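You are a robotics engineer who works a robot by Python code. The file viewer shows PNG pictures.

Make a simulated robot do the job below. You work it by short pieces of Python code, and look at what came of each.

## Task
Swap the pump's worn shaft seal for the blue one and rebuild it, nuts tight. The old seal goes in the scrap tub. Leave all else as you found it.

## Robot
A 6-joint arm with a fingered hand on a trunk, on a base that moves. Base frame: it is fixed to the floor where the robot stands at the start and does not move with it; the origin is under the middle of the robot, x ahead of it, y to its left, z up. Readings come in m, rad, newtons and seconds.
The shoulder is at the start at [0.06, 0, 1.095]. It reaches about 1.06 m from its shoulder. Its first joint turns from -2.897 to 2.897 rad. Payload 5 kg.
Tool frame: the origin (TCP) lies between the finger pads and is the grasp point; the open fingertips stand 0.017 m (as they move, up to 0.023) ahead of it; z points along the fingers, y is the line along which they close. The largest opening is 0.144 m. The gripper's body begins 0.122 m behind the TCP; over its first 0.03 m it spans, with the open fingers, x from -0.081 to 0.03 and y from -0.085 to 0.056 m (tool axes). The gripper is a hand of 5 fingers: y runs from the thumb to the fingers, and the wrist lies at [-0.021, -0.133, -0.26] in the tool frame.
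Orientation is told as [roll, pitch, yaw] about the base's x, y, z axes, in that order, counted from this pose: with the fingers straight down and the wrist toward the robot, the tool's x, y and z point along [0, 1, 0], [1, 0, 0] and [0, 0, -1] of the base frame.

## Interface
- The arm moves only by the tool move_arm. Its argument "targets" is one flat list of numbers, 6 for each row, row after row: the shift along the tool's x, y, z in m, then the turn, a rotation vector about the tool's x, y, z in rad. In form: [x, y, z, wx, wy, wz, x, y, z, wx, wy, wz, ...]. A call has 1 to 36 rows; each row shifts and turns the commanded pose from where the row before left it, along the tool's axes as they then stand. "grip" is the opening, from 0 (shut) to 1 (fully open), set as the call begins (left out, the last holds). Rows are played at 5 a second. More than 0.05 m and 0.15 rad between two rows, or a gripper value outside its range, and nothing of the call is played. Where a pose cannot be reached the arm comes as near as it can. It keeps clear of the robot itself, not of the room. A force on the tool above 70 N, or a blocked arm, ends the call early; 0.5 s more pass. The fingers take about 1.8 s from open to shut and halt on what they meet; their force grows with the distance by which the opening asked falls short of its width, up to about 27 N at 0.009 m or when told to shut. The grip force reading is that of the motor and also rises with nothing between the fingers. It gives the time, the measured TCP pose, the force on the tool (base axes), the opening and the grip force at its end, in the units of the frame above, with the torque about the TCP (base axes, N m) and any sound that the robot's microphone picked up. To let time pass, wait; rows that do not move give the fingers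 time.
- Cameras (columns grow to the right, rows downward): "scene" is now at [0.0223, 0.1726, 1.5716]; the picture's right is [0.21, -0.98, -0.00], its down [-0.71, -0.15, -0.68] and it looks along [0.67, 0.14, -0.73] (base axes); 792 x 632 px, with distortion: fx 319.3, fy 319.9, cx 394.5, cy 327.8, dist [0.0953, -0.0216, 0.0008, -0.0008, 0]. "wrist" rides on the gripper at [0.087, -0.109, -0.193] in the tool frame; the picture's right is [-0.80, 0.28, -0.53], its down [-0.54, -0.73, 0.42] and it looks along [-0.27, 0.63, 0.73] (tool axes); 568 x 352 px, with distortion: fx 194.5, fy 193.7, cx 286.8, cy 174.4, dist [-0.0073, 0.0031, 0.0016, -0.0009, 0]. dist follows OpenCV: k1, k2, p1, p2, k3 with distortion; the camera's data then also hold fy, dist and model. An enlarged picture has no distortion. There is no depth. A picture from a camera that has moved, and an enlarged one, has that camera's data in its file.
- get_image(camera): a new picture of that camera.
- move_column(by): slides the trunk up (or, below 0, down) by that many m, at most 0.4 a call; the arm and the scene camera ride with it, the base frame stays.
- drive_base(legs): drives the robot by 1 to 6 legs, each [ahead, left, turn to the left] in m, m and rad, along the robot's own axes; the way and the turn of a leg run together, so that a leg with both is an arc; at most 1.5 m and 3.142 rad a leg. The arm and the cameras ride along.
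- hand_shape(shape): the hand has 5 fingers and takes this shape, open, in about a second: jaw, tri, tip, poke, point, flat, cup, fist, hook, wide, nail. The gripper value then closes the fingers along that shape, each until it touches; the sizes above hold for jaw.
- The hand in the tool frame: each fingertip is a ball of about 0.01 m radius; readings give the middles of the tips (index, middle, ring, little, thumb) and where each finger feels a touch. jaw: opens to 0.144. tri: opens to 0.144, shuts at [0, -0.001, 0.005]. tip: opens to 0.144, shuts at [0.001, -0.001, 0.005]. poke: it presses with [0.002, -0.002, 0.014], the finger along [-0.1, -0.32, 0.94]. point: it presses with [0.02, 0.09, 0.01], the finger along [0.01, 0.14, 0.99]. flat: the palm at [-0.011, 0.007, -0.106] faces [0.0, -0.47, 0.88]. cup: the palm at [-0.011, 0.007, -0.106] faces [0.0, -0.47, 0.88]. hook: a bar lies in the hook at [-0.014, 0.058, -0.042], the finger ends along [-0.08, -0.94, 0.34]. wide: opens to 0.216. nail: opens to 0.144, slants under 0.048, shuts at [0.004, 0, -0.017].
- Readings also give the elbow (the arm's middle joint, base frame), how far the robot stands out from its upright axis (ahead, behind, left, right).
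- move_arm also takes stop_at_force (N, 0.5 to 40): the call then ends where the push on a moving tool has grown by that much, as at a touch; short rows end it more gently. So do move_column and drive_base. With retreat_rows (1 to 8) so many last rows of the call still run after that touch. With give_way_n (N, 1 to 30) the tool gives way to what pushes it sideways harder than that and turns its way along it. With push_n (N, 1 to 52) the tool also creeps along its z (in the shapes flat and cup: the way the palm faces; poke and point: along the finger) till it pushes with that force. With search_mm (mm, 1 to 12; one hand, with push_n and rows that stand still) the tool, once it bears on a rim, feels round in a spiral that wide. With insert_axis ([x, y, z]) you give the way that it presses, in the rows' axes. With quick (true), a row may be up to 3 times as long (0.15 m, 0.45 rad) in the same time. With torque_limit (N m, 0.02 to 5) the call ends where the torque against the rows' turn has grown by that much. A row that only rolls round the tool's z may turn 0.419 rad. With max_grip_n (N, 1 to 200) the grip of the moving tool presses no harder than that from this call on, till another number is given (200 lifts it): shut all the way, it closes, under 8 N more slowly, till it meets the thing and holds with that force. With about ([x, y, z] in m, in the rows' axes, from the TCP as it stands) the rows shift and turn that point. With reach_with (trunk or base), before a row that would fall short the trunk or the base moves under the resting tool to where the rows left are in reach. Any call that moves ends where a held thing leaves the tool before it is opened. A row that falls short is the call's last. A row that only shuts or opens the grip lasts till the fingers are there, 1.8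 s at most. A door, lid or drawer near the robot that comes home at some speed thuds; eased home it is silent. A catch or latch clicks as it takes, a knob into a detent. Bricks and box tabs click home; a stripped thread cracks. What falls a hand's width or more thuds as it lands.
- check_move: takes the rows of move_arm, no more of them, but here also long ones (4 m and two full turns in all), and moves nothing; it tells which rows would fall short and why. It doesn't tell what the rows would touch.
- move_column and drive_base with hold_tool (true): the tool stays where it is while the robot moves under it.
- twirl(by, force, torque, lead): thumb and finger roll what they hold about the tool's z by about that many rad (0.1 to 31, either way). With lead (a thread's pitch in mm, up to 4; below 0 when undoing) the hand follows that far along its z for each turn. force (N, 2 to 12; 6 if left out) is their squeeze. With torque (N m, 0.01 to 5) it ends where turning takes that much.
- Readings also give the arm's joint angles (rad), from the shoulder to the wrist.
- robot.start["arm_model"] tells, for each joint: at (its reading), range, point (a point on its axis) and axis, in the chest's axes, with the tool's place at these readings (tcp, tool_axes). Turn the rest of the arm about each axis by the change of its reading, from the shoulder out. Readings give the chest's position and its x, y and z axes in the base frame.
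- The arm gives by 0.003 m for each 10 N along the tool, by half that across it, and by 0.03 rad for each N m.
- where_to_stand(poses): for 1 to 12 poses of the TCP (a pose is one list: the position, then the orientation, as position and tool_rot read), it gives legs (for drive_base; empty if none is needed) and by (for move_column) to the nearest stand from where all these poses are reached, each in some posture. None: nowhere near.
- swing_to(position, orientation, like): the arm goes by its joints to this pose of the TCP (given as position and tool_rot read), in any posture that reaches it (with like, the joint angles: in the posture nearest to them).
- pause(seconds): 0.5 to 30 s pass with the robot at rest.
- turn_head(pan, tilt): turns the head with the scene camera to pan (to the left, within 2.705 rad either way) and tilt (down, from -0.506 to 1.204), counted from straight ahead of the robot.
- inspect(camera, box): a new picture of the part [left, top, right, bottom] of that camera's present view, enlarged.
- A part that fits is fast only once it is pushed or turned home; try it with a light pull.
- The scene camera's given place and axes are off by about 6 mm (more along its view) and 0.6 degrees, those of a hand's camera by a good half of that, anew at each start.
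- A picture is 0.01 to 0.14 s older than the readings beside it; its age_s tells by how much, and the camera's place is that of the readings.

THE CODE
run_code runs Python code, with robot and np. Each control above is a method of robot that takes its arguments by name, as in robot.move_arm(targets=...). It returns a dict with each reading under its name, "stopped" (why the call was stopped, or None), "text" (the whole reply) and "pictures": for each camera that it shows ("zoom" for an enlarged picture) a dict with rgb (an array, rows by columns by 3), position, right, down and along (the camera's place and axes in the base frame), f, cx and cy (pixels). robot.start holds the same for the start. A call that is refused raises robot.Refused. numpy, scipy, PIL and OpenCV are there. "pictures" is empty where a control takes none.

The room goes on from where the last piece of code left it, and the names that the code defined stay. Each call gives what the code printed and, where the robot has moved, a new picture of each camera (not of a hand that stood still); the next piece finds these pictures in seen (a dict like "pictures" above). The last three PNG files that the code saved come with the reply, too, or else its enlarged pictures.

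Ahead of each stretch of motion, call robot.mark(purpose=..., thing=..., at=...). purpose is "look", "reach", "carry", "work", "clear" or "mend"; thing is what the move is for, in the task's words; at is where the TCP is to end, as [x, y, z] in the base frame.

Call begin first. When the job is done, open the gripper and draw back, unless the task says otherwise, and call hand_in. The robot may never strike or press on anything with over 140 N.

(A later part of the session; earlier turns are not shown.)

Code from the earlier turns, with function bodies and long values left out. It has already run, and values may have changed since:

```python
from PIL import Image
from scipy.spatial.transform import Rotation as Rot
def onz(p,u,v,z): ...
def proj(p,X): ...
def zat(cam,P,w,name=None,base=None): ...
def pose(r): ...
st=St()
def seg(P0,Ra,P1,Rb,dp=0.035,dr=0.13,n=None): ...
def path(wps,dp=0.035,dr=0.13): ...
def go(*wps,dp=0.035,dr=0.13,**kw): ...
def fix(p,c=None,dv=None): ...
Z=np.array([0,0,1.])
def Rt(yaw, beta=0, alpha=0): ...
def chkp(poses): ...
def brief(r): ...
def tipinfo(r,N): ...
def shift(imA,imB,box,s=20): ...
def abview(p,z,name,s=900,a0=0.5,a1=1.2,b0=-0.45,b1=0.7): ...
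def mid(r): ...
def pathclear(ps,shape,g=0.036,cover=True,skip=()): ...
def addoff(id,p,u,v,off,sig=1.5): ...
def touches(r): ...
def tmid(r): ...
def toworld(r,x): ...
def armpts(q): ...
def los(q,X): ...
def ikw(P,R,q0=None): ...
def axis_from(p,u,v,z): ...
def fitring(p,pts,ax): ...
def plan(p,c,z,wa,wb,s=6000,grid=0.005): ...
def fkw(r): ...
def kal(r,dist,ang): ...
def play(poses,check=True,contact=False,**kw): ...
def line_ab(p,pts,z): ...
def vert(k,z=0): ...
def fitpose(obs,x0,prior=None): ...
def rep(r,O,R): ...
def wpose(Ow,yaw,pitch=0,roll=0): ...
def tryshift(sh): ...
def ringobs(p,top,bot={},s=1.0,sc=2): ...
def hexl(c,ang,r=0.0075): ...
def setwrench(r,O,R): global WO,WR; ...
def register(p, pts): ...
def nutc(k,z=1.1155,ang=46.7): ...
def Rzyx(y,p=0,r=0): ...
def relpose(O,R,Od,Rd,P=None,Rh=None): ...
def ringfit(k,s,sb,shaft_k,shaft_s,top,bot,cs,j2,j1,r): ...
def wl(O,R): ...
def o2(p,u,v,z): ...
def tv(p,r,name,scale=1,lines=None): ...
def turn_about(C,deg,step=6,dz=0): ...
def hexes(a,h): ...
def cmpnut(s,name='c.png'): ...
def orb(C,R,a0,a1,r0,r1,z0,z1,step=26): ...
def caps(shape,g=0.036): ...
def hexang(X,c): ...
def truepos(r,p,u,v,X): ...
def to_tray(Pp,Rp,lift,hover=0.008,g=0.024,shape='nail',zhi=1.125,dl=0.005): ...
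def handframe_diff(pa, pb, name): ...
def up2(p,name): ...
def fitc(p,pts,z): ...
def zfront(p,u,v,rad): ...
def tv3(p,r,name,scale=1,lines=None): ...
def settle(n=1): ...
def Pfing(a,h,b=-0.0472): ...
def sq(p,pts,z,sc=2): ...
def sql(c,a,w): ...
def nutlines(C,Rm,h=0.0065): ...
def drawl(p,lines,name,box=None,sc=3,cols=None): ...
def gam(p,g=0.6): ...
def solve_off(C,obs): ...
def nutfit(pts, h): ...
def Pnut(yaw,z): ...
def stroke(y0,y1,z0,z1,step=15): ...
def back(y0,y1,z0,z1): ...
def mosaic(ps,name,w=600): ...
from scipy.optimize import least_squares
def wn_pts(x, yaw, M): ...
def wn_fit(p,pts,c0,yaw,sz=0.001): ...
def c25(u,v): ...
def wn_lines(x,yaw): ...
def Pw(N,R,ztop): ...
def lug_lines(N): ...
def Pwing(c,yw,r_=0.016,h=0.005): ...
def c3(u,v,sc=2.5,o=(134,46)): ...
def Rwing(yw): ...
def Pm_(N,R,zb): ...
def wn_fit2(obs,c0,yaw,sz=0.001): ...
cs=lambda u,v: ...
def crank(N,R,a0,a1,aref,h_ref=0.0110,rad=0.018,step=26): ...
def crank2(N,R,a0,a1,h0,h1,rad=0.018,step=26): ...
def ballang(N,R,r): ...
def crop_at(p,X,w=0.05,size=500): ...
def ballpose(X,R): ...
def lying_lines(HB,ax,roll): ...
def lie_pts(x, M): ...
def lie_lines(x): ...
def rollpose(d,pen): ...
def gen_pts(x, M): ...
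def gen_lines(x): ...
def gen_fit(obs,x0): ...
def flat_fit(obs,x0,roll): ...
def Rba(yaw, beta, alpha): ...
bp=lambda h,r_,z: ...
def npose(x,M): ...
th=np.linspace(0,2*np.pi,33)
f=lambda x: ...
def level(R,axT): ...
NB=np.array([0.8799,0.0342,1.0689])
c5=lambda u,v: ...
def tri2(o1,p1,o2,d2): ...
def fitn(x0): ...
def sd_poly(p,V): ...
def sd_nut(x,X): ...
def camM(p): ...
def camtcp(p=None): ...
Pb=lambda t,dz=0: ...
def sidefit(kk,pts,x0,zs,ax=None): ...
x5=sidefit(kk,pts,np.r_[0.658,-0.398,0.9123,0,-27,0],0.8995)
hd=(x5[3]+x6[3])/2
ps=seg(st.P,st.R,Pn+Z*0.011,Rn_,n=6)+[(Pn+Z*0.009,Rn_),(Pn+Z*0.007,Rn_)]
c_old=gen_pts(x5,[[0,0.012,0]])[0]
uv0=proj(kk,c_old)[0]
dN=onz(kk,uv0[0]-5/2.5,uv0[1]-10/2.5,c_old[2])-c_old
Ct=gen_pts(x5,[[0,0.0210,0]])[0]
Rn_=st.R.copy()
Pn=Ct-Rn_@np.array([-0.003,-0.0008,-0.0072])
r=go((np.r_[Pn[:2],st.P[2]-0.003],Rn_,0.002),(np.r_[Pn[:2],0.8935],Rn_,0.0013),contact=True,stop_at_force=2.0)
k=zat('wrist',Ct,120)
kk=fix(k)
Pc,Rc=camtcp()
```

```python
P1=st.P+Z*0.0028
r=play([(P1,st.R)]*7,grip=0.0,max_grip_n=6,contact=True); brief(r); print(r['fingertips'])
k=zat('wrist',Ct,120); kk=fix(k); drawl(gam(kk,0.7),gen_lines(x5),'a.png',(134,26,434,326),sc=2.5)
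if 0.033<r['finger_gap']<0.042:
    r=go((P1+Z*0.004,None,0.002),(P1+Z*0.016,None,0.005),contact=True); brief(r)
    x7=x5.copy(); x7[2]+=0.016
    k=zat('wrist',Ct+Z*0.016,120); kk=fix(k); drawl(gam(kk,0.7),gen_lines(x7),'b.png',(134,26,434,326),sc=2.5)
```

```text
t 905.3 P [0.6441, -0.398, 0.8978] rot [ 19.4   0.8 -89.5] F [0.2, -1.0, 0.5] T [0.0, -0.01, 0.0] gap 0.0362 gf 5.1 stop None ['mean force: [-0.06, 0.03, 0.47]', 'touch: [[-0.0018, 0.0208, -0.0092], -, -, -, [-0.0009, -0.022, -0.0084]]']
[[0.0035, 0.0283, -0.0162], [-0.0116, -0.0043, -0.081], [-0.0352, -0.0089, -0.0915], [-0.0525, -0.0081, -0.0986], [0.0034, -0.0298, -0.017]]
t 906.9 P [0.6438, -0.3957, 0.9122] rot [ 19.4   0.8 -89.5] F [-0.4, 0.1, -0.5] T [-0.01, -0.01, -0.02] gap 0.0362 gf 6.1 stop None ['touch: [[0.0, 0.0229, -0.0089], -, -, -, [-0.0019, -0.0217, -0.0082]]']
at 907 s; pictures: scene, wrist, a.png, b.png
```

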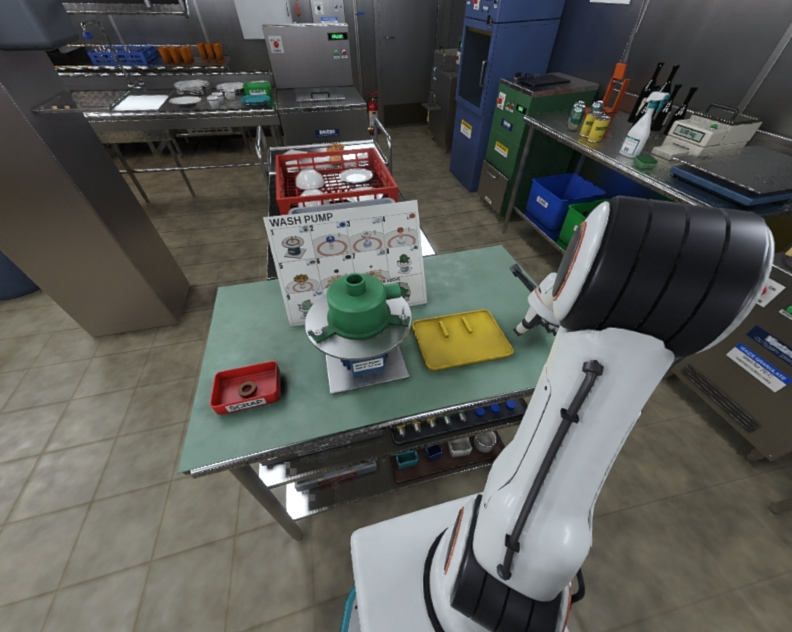

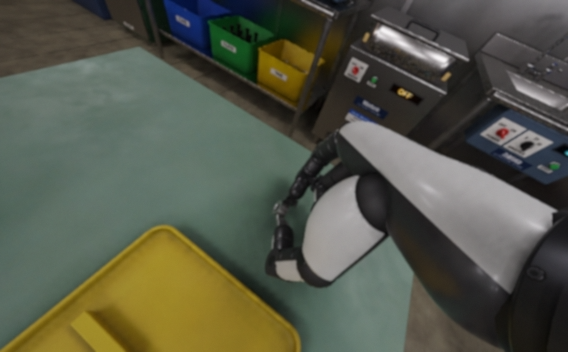

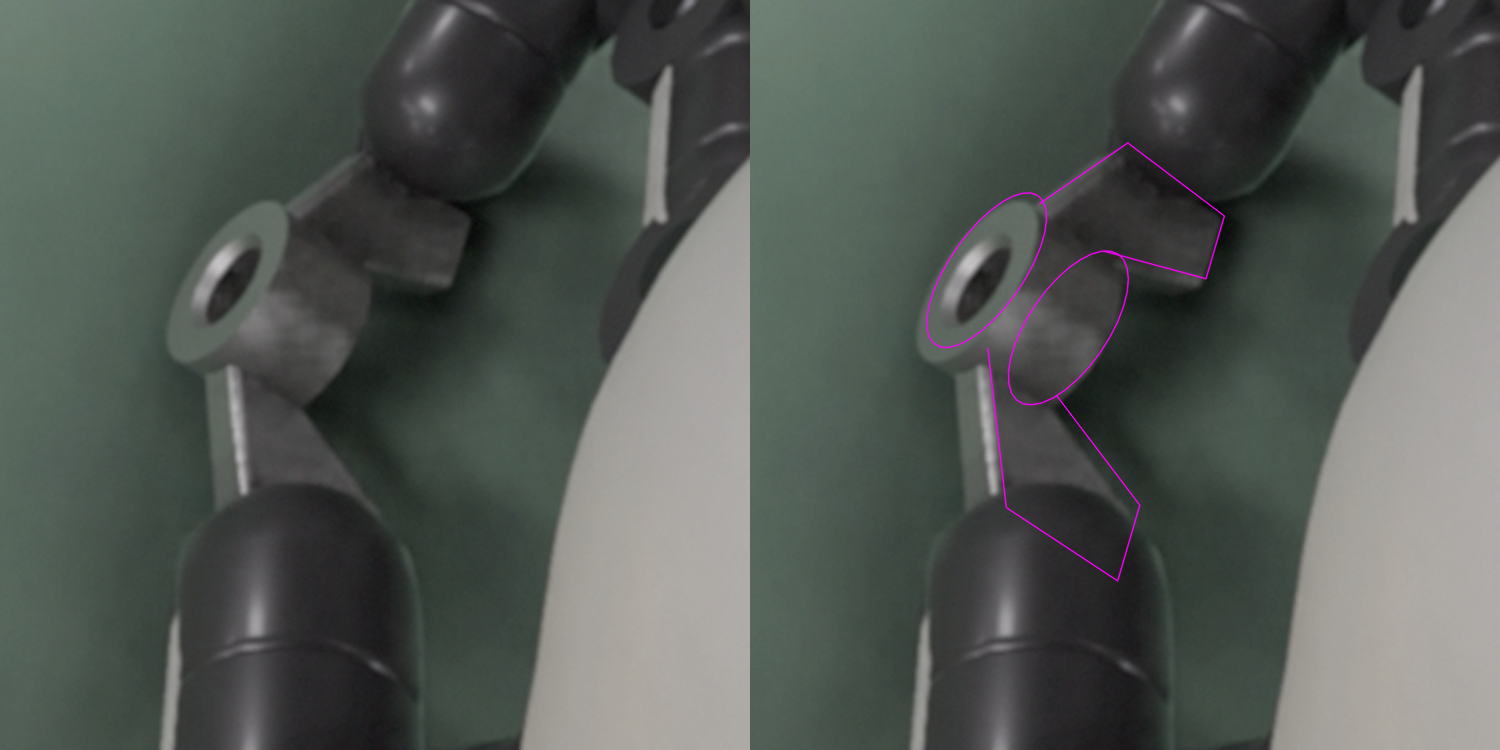

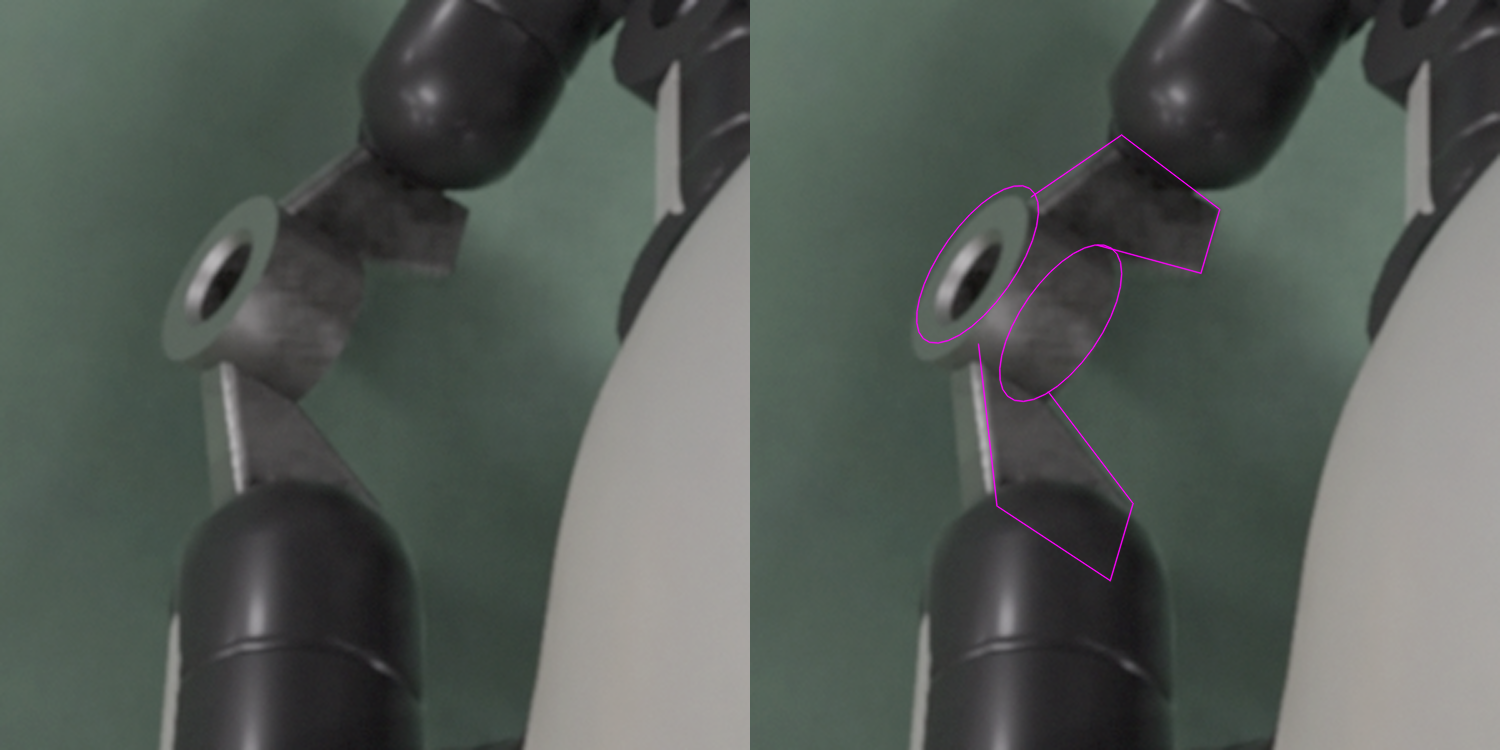

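```python
NCt=np.array([-0.001,0,-0.0085]); N0=st.P+st.R@NCt; N1=np.array([0.634,-0.416,0.9315])
R1=Rt(hd-90,-61,-4); ps=[]
n=14
for i,(Pq,Rq) in enumerate(seg(N0,st.R,N1,R1,n=n),1):
    f_=i/n; Pq=Pq.copy(); Pq[2]=N0[2]+(N1[2]-N0[2])*min(1,f_*2); ps.append((Pq-Rq@NCt,Rq))
print(chkp(ps),pathclear(ps,'nail',0.036))
r=play(ps); brief(r)
NC=toworld(r,NCt)
k=zat('wrist',NC,120); s_=zat('scene',NC,80)
Image.fromarray(gam(k,0.7)['rgb']).resize((1136,704),Image.BICUBIC).save('a.png'); Image.fromarray(gam(s_,0.7)['rgb']).save('b.png'); print(k['position'])
```

```text
every row is in reach (0.0188, 'table')
t 910.2 P [0.6265, -0.4144, 0.9275] rot [-61.    3.9 -88.9] F [0.5, -0.4, -0.8] T [0.03, -0.03, 0.03] gap 0.0362 gf 5.7 stop None ['touch: [[-0.0024, 0.0223, -0.0076], -, -, -, [-0.0037, -0.0228, -0.0074]]']
[ 0.8358 -0.3024  0.9546]
at 910 s; pictures: scene, wrist, a.png, b.png
```

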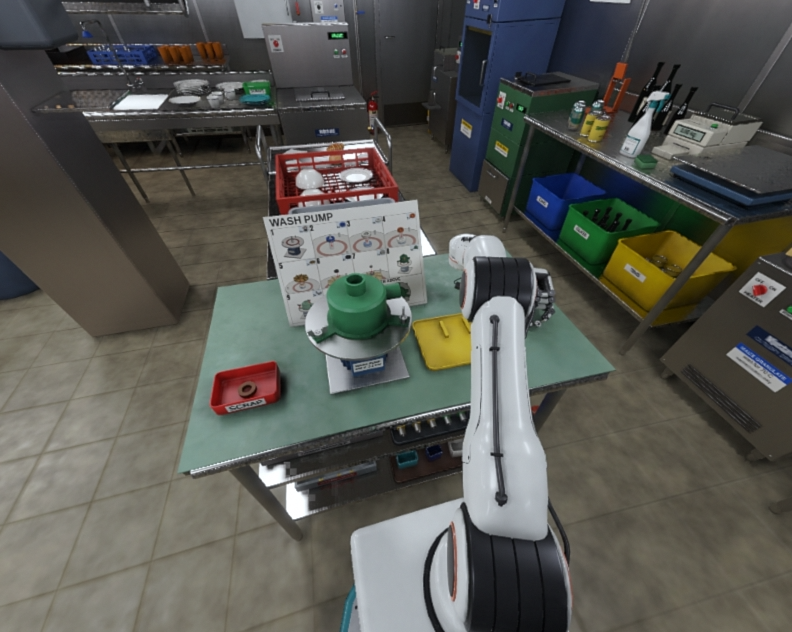

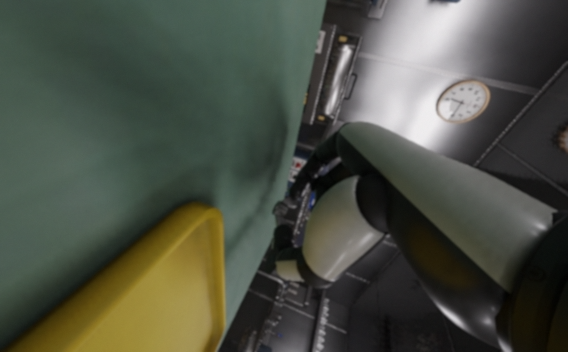

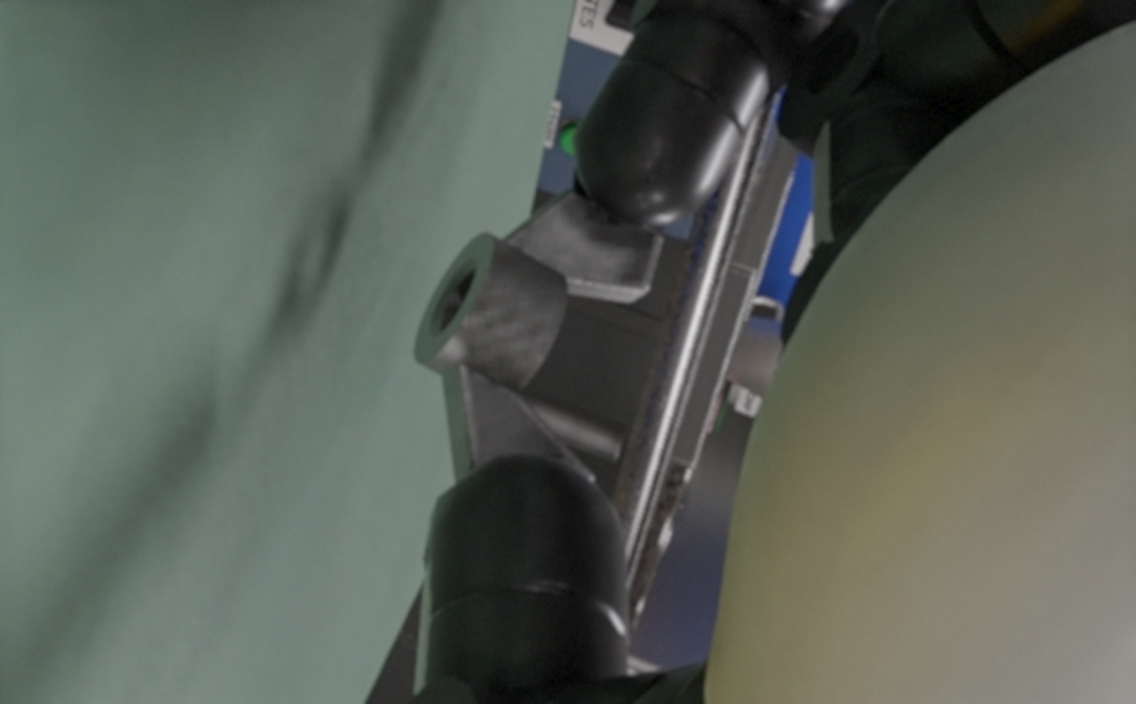

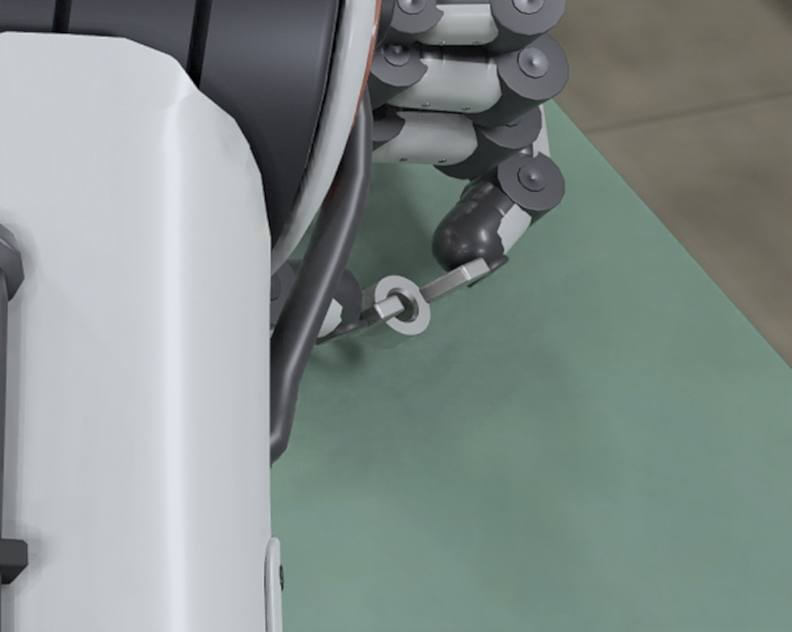

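```python
kk=fix(k); ss=fix(s_)
Ms=np.array([[0,0,0],[.0216,0,.013],[.0133,0,.013],[-.0133,0,.013],[-.0216,0,.013]]); us=np.array([[402,305],[486,264],[467,272],[400,303],[381,312]])
Mw=np.array([[0,0,-.011],[.0133,0,.013],[-.0133,0,.013],[.0216,0,.013]]); uw=np.array([[455,300],[640,296],[592,480],[658,238]])/2
f=lambda x: np.r_[((proj(ss,npose(x,Ms))-us)/3).ravel(),((proj(kk,npose(x,Mw))-uw)/2).ravel()]
s=least_squares(f,np.r_[NC,Rot.from_euler('z',-90,degrees=True).as_rotvec()],x_scale=[.001]*3+[.02]*3); xN=s.x
Rn=Rot.from_rotvec(xN[3:]).as_matrix(); tilt=np.degrees(np.arccos(Rn[2,2])); print(xN[:3].round(4),'axis',Rn[:,2].round(3),'tilt',tilt.round(1),s.fun.round(1))
foot=npose(xN,np.c_[.0088*np.cos(th),.0088*np.sin(th),-.011+0*th]); fl=foot[:,2].min()-0.8995; print('foot low',fl)
if tilt<31:
    P0_=st.P.copy()
    r=go((P0_-Z*(fl-0.0045),None,0.004),(P0_-Z*(fl+0.002),None,0.0012),stop_at_force=1.8,contact=True); brief(r)
    NC=toworld(r,NCt)
    k=zat('wrist',NC,120); s_=zat('scene',NC,80)
    Image.fromarray(gam(k,0.7)['rgb']).resize((1136,704),Image.BICUBIC).save('a.png'); Image.fromarray(gam(s_,0.7)['rgb']).save('b.png')
```

```text
[ 0.637  -0.4125  0.9272] axis [-0.449 -0.105  0.887] tilt 27.5 [ 0.2 -0.4  0.2 -0.5 -0.1 -0.2  0.8 -0.8  0.3 -0.7 -0.5 -0.4  0.2 -0.4 -0.9  0.9 -0.5  0.5]
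foot low 0.013894326554485636
t 912.1 P [0.6261, -0.4154, 0.9164] rot [-60.7   3.9 -88.8] F [-0.2, 0.3, 0.6] T [-0.01, -0.02, 0.0] gap 0.0362 gf 6.5 stop stopped in row 7: the force on the tool changed by as much as was asked; the commanded pose now lies on the row's line, as far along as the tool got ['touch: [[-0.003, 0.0214, -0.0081], -, -, -, [-0.0032, -0.0222, -0.007]]', "stopped in row 7: the force on the tool changed by as much as was asked; the commanded pose now lies on the row's line, as far along as the tool got"]
at 912 s; pictures: scene, wrist, a.png, b.png
```

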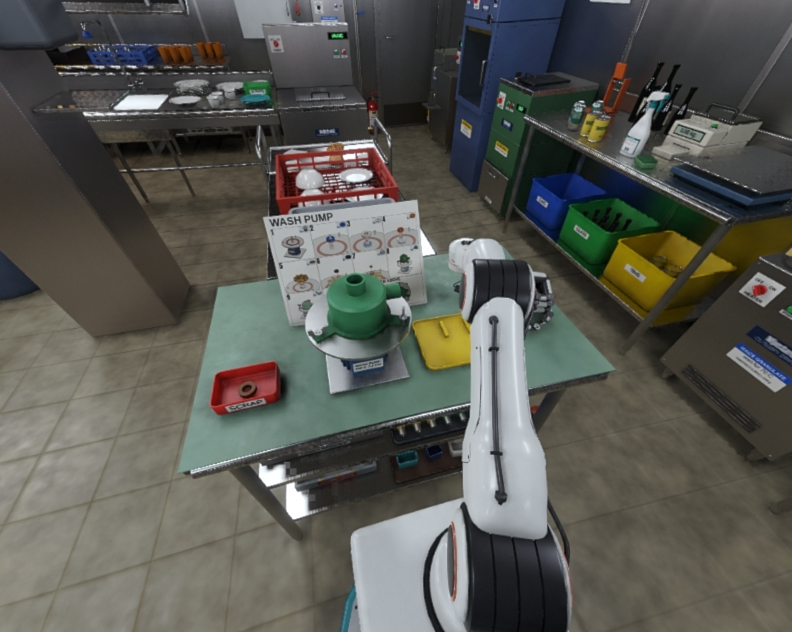

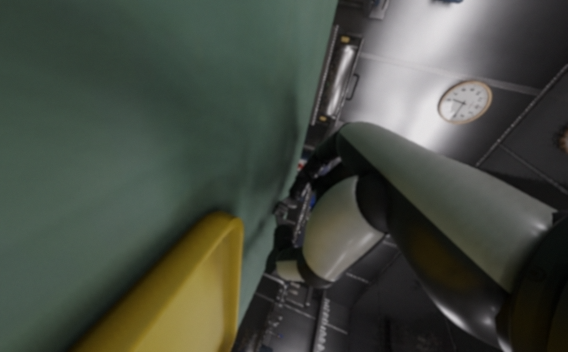

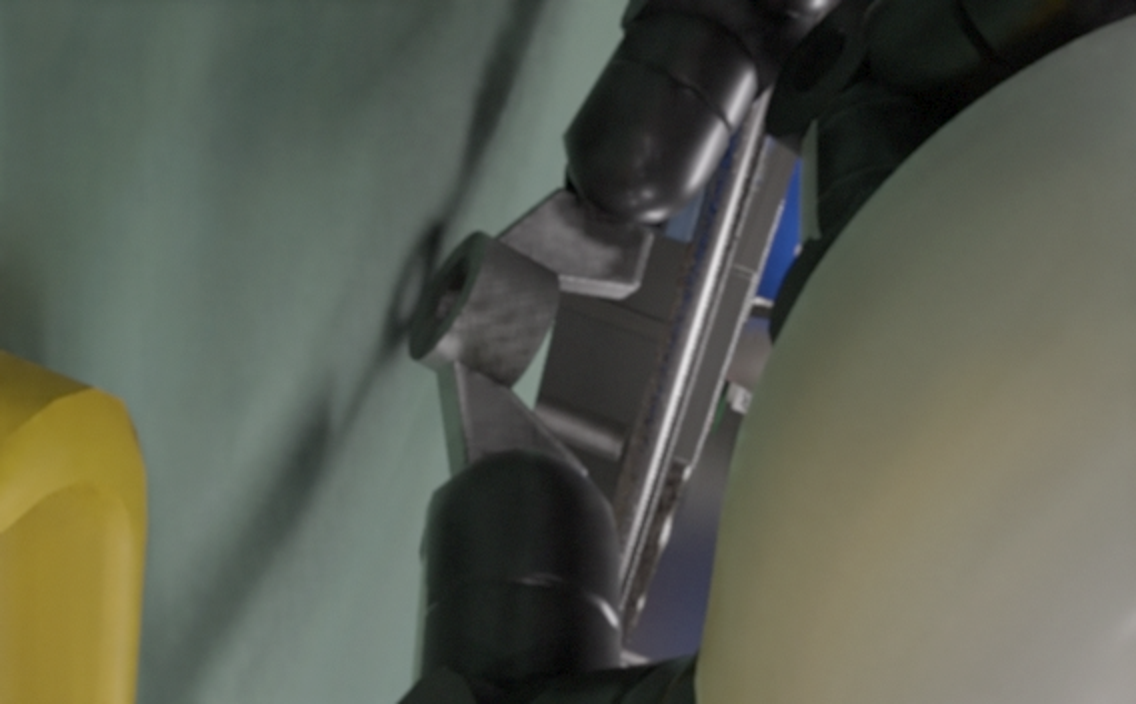

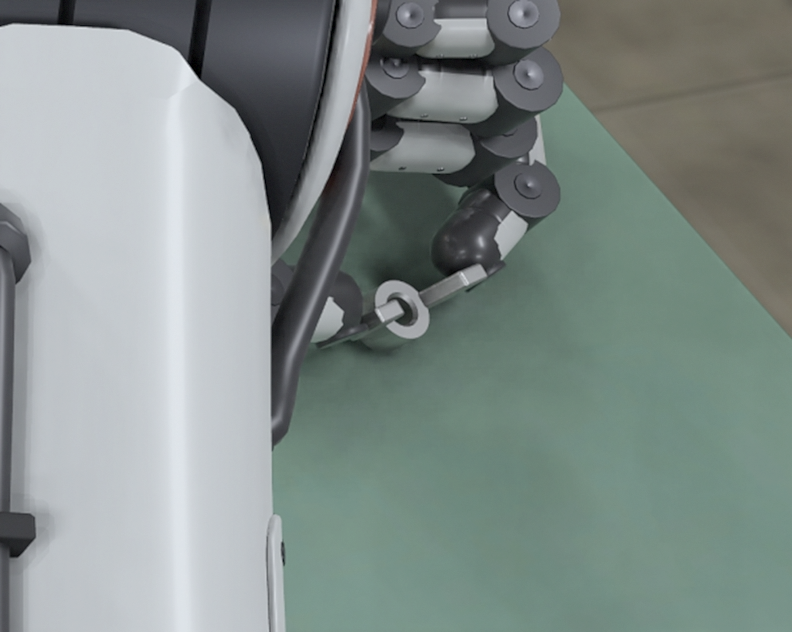

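```python
r=play([(st.P,st.R)]*3,grip=0.052/0.144,contact=True); brief(r)
k=zat('wrist',NC,120); s_=zat('scene',NC,80)
Image.fromarray(gam(k,0.7)['rgb']).resize((1136,704),Image.BICUBIC).save('a.png'); Image.fromarray(gam(s_,0.7)['rgb']).save('b.png')
```

```text
t 913.9 P [0.626, -0.4155, 0.9164] rot [-60.9   4.  -88.8] F [-0.1, 0.2, -0.3] T [0.0, -0.04, 0.02] gap 0.0514 gf 0.0 stop None ['mean force: [0.06, -0.05, 0.02]']
at 914 s; pictures: scene, wrist, a.png, b.png
```

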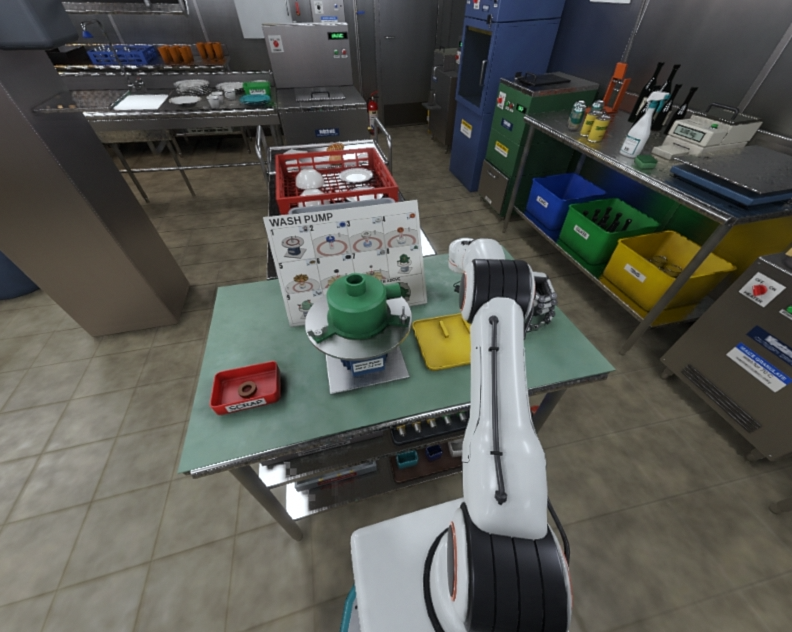

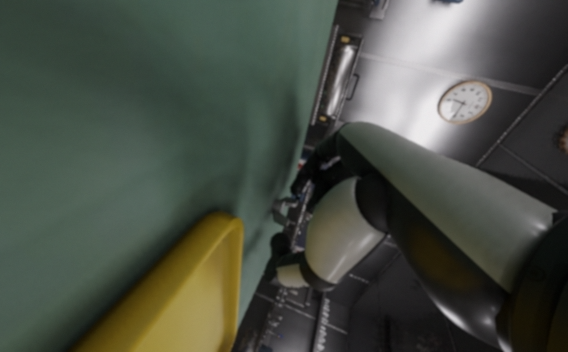

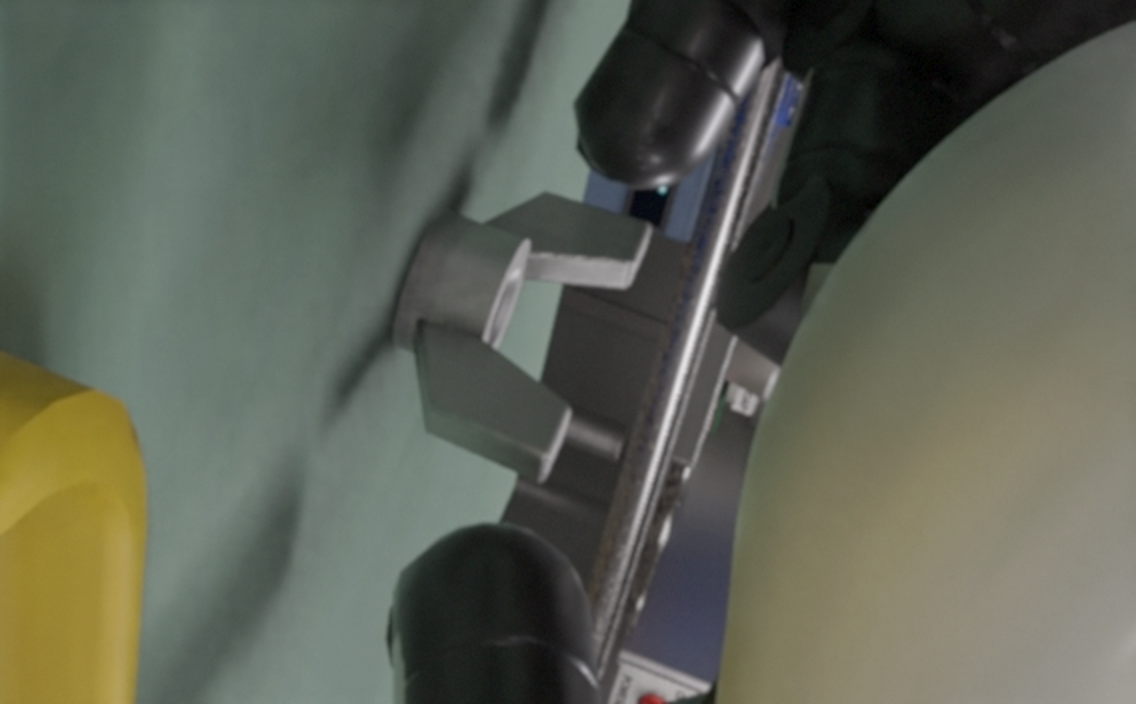

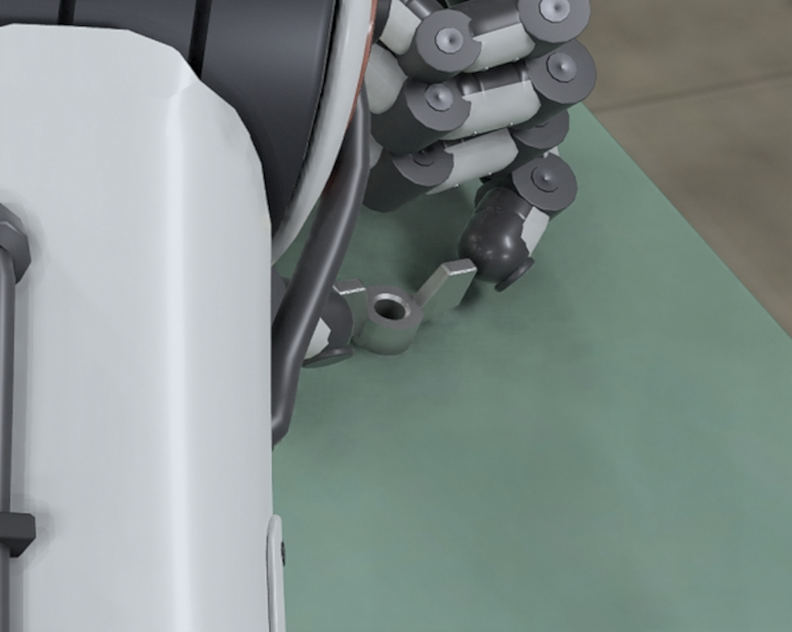

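```python
kk=fix(k); ss=fix(s_)
Ms=np.array([[0,0,0],[.0216,0,.013],[.0133,0,.013],[-.0133,0,.013]]); us=np.array([[389,306],[472,264],[447,267],[361,284]])
Mw=np.array([[0,0,0],[.0133,0,.013],[-.0133,0,.013],[.0216,0,.013],[-.0216,0,.013]]); uw=np.array([[507,295],[630,275],[566,409],[648,228],[543,479]])/2
f=lambda x: np.r_[((proj(ss,npose(x,Ms))-us)/3).ravel(),((proj(kk,npose(x,Mw))-uw)/2).ravel(),(Rot.from_rotvec(x[3:]).as_matrix()[:2,2])/0.005]
s=least_squares(f,xN,x_scale=[.001]*3+[.02]*3); xN=s.x
Rn=Rot.from_rotvec(xN[3:]).as_matrix(); yw=np.degrees(np.arctan2(Rn[1,0],Rn[0,0]))+90; print(xN[:3].round(4),yw,s.fun.round(1))
c=np.r_[xN[:2],0.9115]; Pg=Pwing(c,yw); Rg=Rwing(yw); print(Pg)
ps=path([(st.P+Z*0.030,None,0.010),(Pg+Z*0.07,Rg)]); print(chkp(ps))
robot.mark(purpose='reach',thing='third wing nut',at=[float(x) for x in Pg])
r=play(ps,grip=0.07/0.144); brief(r)
r=robot.hand_shape(shape='tip'); st.r=r
r=go((Pg+Z*0.024,Rg,0.007),grip=0.024/0.144); brief(r)
k=zat('wrist',c,110); drawl(gam(fix(k),0.7),wn_lines(np.r_[c,0,0,0],yw),'a.png',(134,46,434,306),sc=2.5)
s_=zat('scene',c,70); drawl(gam(fix(s_),0.7),wn_lines(np.r_[c,0,0,0],yw),'b.png',(246,166,546,466),sc=2)
Pc,Rc=camtcp(); print((Pc-st.P).round(4),(pose(r)[0]-st.P).round(4))
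```

```text
[ 0.6408 -0.4142  0.9115] -13.588598544164611 [ 0.4  0.3 -0.1 -0.7 -0.4 -0.   0.3 -0.1 -1.3  2.   0.2 -1.4  0.3  2.   0.1  0.2  0.4 -2.5 -0.2  0.2]
[ 0.6373 -0.431   0.9216]
every row is in reach
t 918.3 P [0.6381, -0.4306, 0.9924] rot [ -0.1  -4.6 -17.3] F [-0.4, -0.3, 0.5] T [0.0, -0.01, 0.03] gap 0.071 gf 0.0 stop None []
t 921.1 P [0.6364, -0.4317, 0.9436] rot [  0.2  -4.4 -16.8] F [-1.7, -0.4, 0.2] T [0.03, 0.01, -0.04] gap 0.0309 gf 4.2 stop None []
[-0.001   0.0001 -0.0009] [-0.0004 -0.0003 -0.0008]
at 921 s; pictures: scene, wrist, a.png, b.png
```

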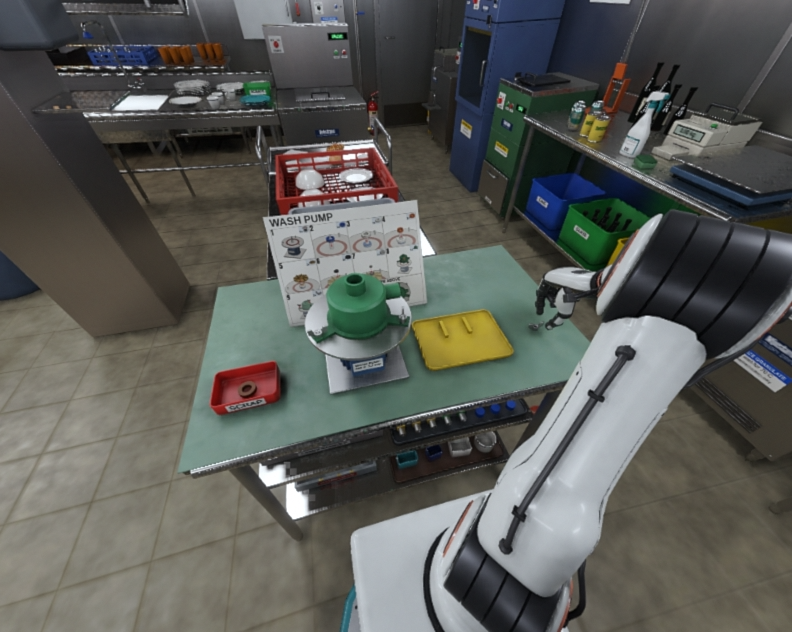

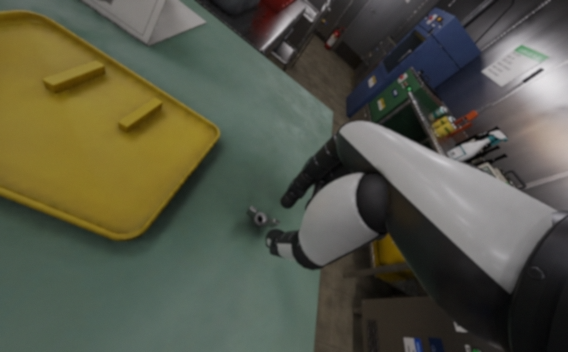

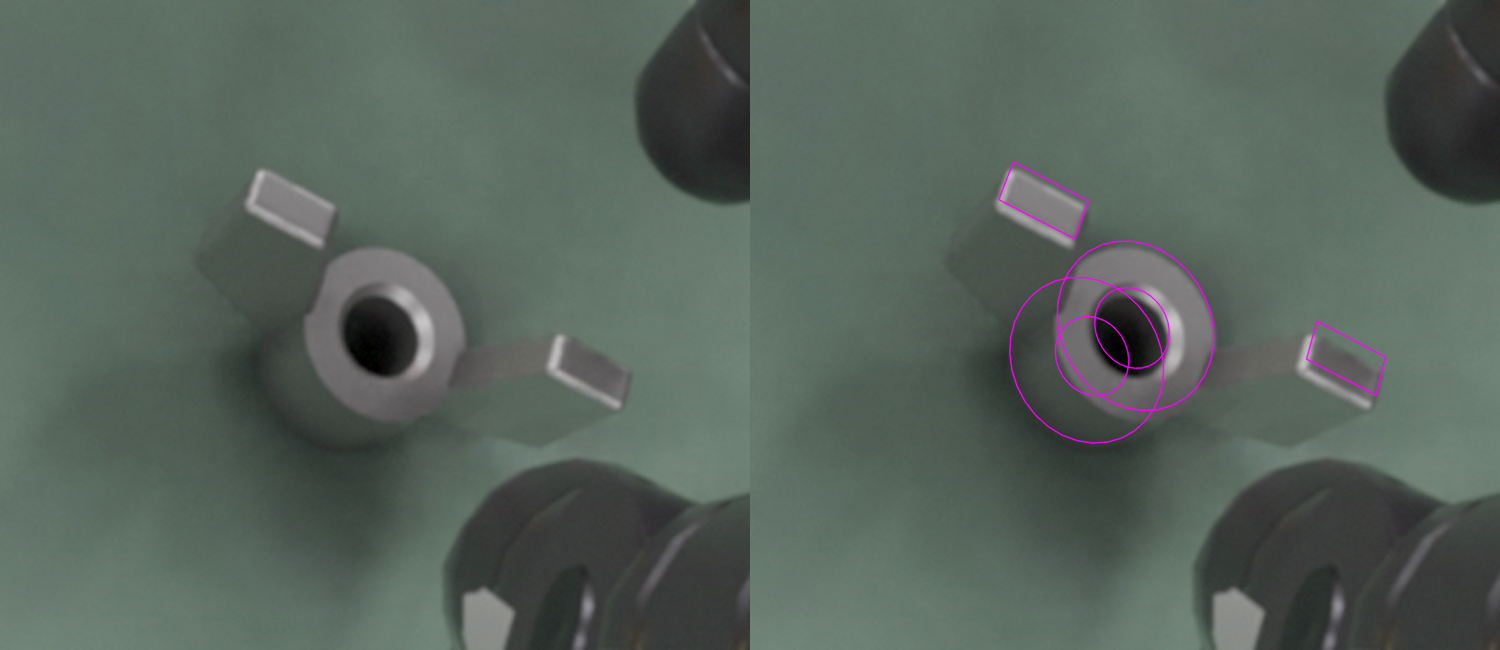

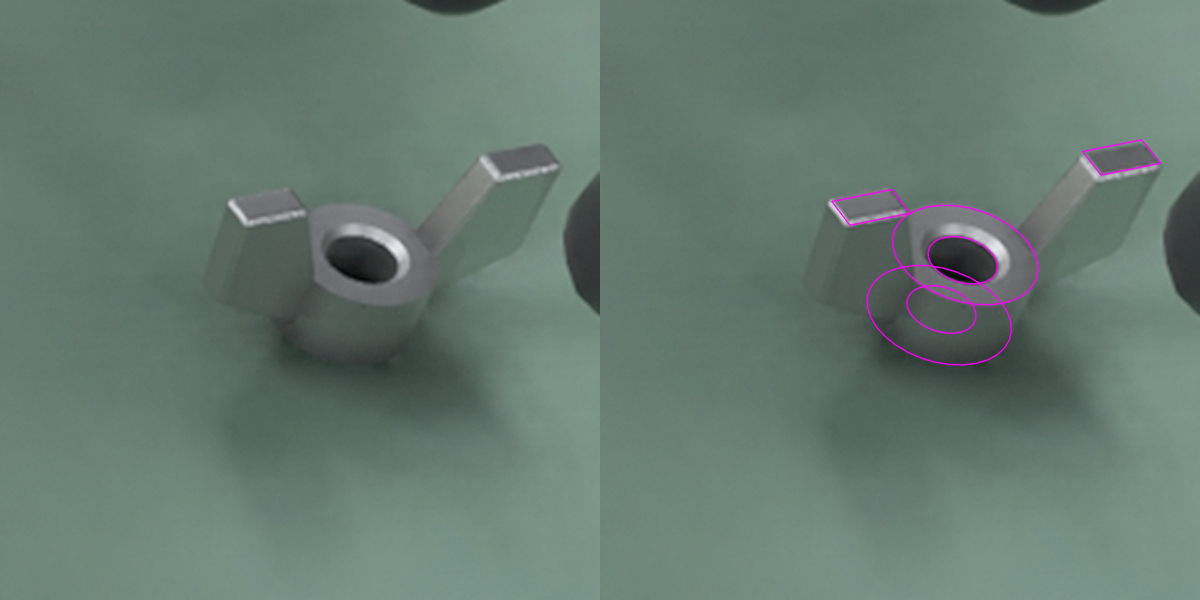

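```python
kk=fix(k); c=onz(kk,*c3(385,335),0.9115); yw=yw-1; Rg=Rwing(yw); Pg=Pwing(c,yw); e=Pc-st.P; print(c,Pg)
r=go((Pg+Z*0.012-e,Rg,0.007),(Pg+Z*0.0005-e,Rg,0.004),contact=True,stop_at_force=4,grip=0.022/0.144); brief(r)
k=zat('wrist',c,110); kk=fix(k); Pc,Rc=camtcp(); print((pose(r)[0]-Pg).round(4),(Pc-Pg).round(4),(camtcp(k)[0] if False else ''))
drawl(gam(kk,0.7),wn_lines(np.r_[c,0,0,0],yw),'a.png',(134,46,434,306),sc=2.5)
```

```text
[ 0.6396 -0.4142  0.9115] [ 0.6358 -0.4309  0.9216]
t 922.7 P [0.6377, -0.4314, 0.922] rot [  0.3  -4.3 -18.3] F [0.1, 0.4, -0.3] T [-0.02, -0.03, 0.03] gap 0.0221 gf 0.0 stop None []
[ 0.0019 -0.0005  0.0004] [ 0.0018 -0.0026  0.0003]
at 923 s; pictures: scene, wrist, a.png
```

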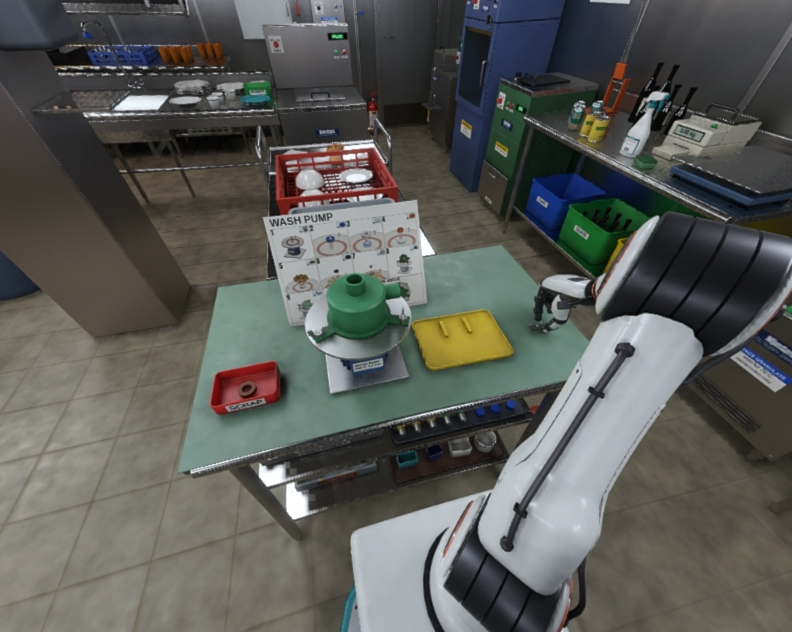

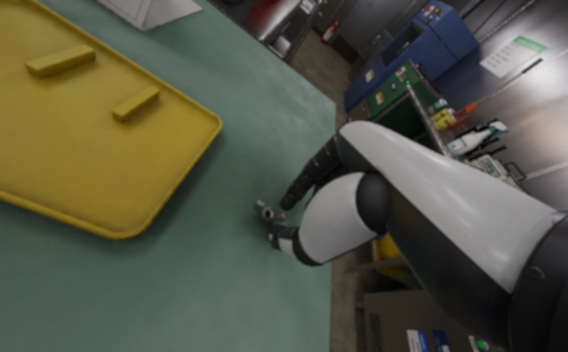

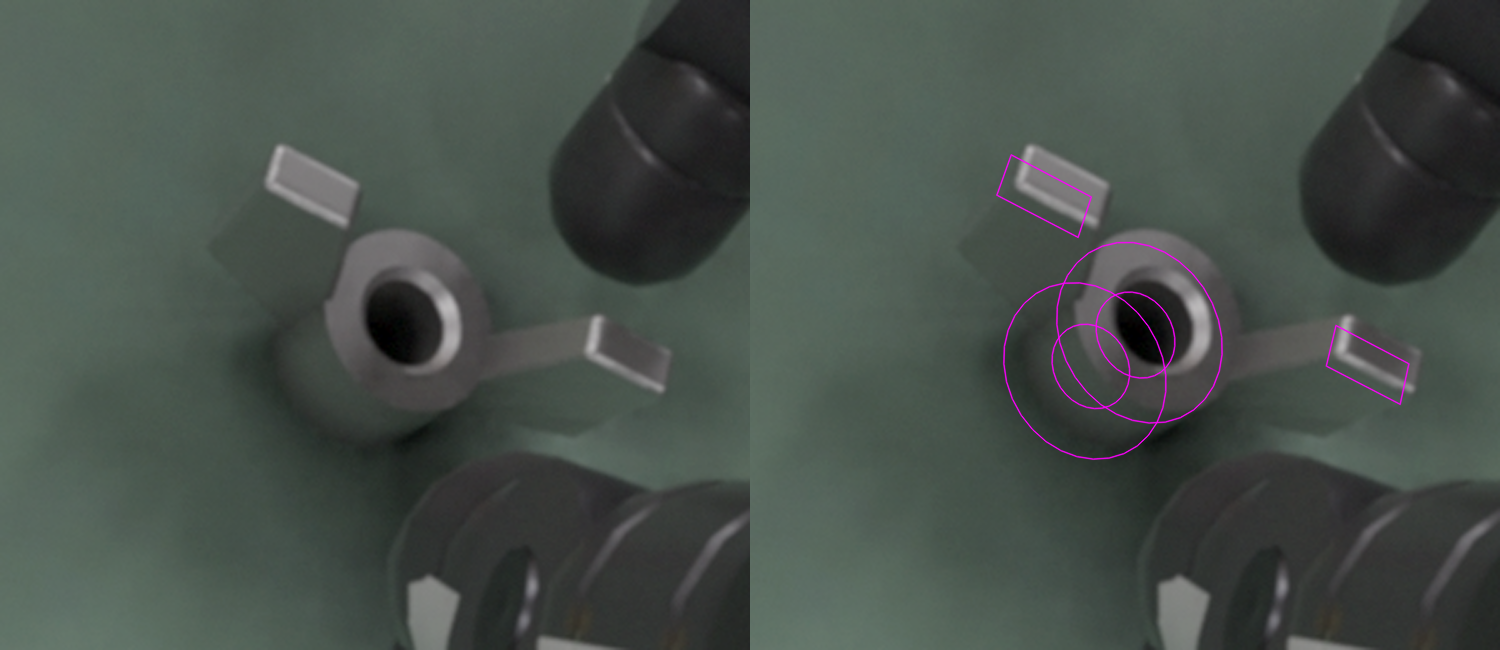

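```python
c1=onz(kk,*c3(409,320),0.9115); d=Pwing(c1,yw)-Pc; print(c1,d.round(4)); d[2]=0
P1=st.P+d
r=play([(st.P+d*0.5,Rg)]+[(P1,Rg)]*6,grip=0.0,max_grip_n=10,contact=True); brief(r)
kT=zat('wrist',c1,110); PcT,RcT=camtcp(); rT=r; print(PcT.round(4))
drawl(gam(fix(kT),0.7),wn_lines(np.r_[c1,0,0,0],yw),'a.png',(134,46,434,306),sc=2.5)
ywB=62; RB=Rwing(ywB)
robot.mark(purpose='carry',thing='third wing nut',at=[float(x) for x in Pm_(NB,RB,1.063)])
r=go((st.P+Z*0.008,None,0.004),(st.P+Z*0.03,None,0.011)); brief(r)
Pc,Rc=camtcp(); print(Pc.round(4))
c2=Pc+Rc@(RcT.T@(c1-PcT))
k=zat('wrist',c2,110); drawl(gam(fix(k),0.7),wn_lines(np.r_[c2,0,0,0],yw),'b.png',(134,46,434,306),sc=2.5)
s_=zat('scene',c2,70); drawl(gam(fix(s_),0.7),wn_lines(np.r_[c2,0,0,0],yw),'c.png',(246,166,546,466),sc=2)
```

```text
[ 0.6411 -0.4161  0.9115] [-0.0003  0.0007 -0.0003]
t 925.2 P [0.636, -0.4293, 0.9223] rot [  0.2  -4.3 -18.3] F [0.4, -0.8, 0.1] T [0.02, 0.01, -0.03] gap 0.0028 gf 10.2 stop None ['mean force: [-0.25, 0.0, 0.04]', 'touch: [[0.0009, 0.0025, 0.0052], -, -, -, [0.0011, -0.0025, 0.004]]']
[ 0.6366 -0.4322  0.9221]
t 926.8 P [0.6361, -0.4292, 0.9538] rot [  0.2  -4.3 -18.3] F [0.0, 0.7, 0.1] T [-0.01, -0.04, 0.02] gap 0.0028 gf 10.0 stop None ['touch: [[0.0016, 0.0024, 0.005], -, -, -, [0.0006, -0.0034, 0.0039]]']
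[ 0.6362 -0.4321  0.9533]
at 927 s; pictures: scene, wrist, a.png, b.png, c.png
```

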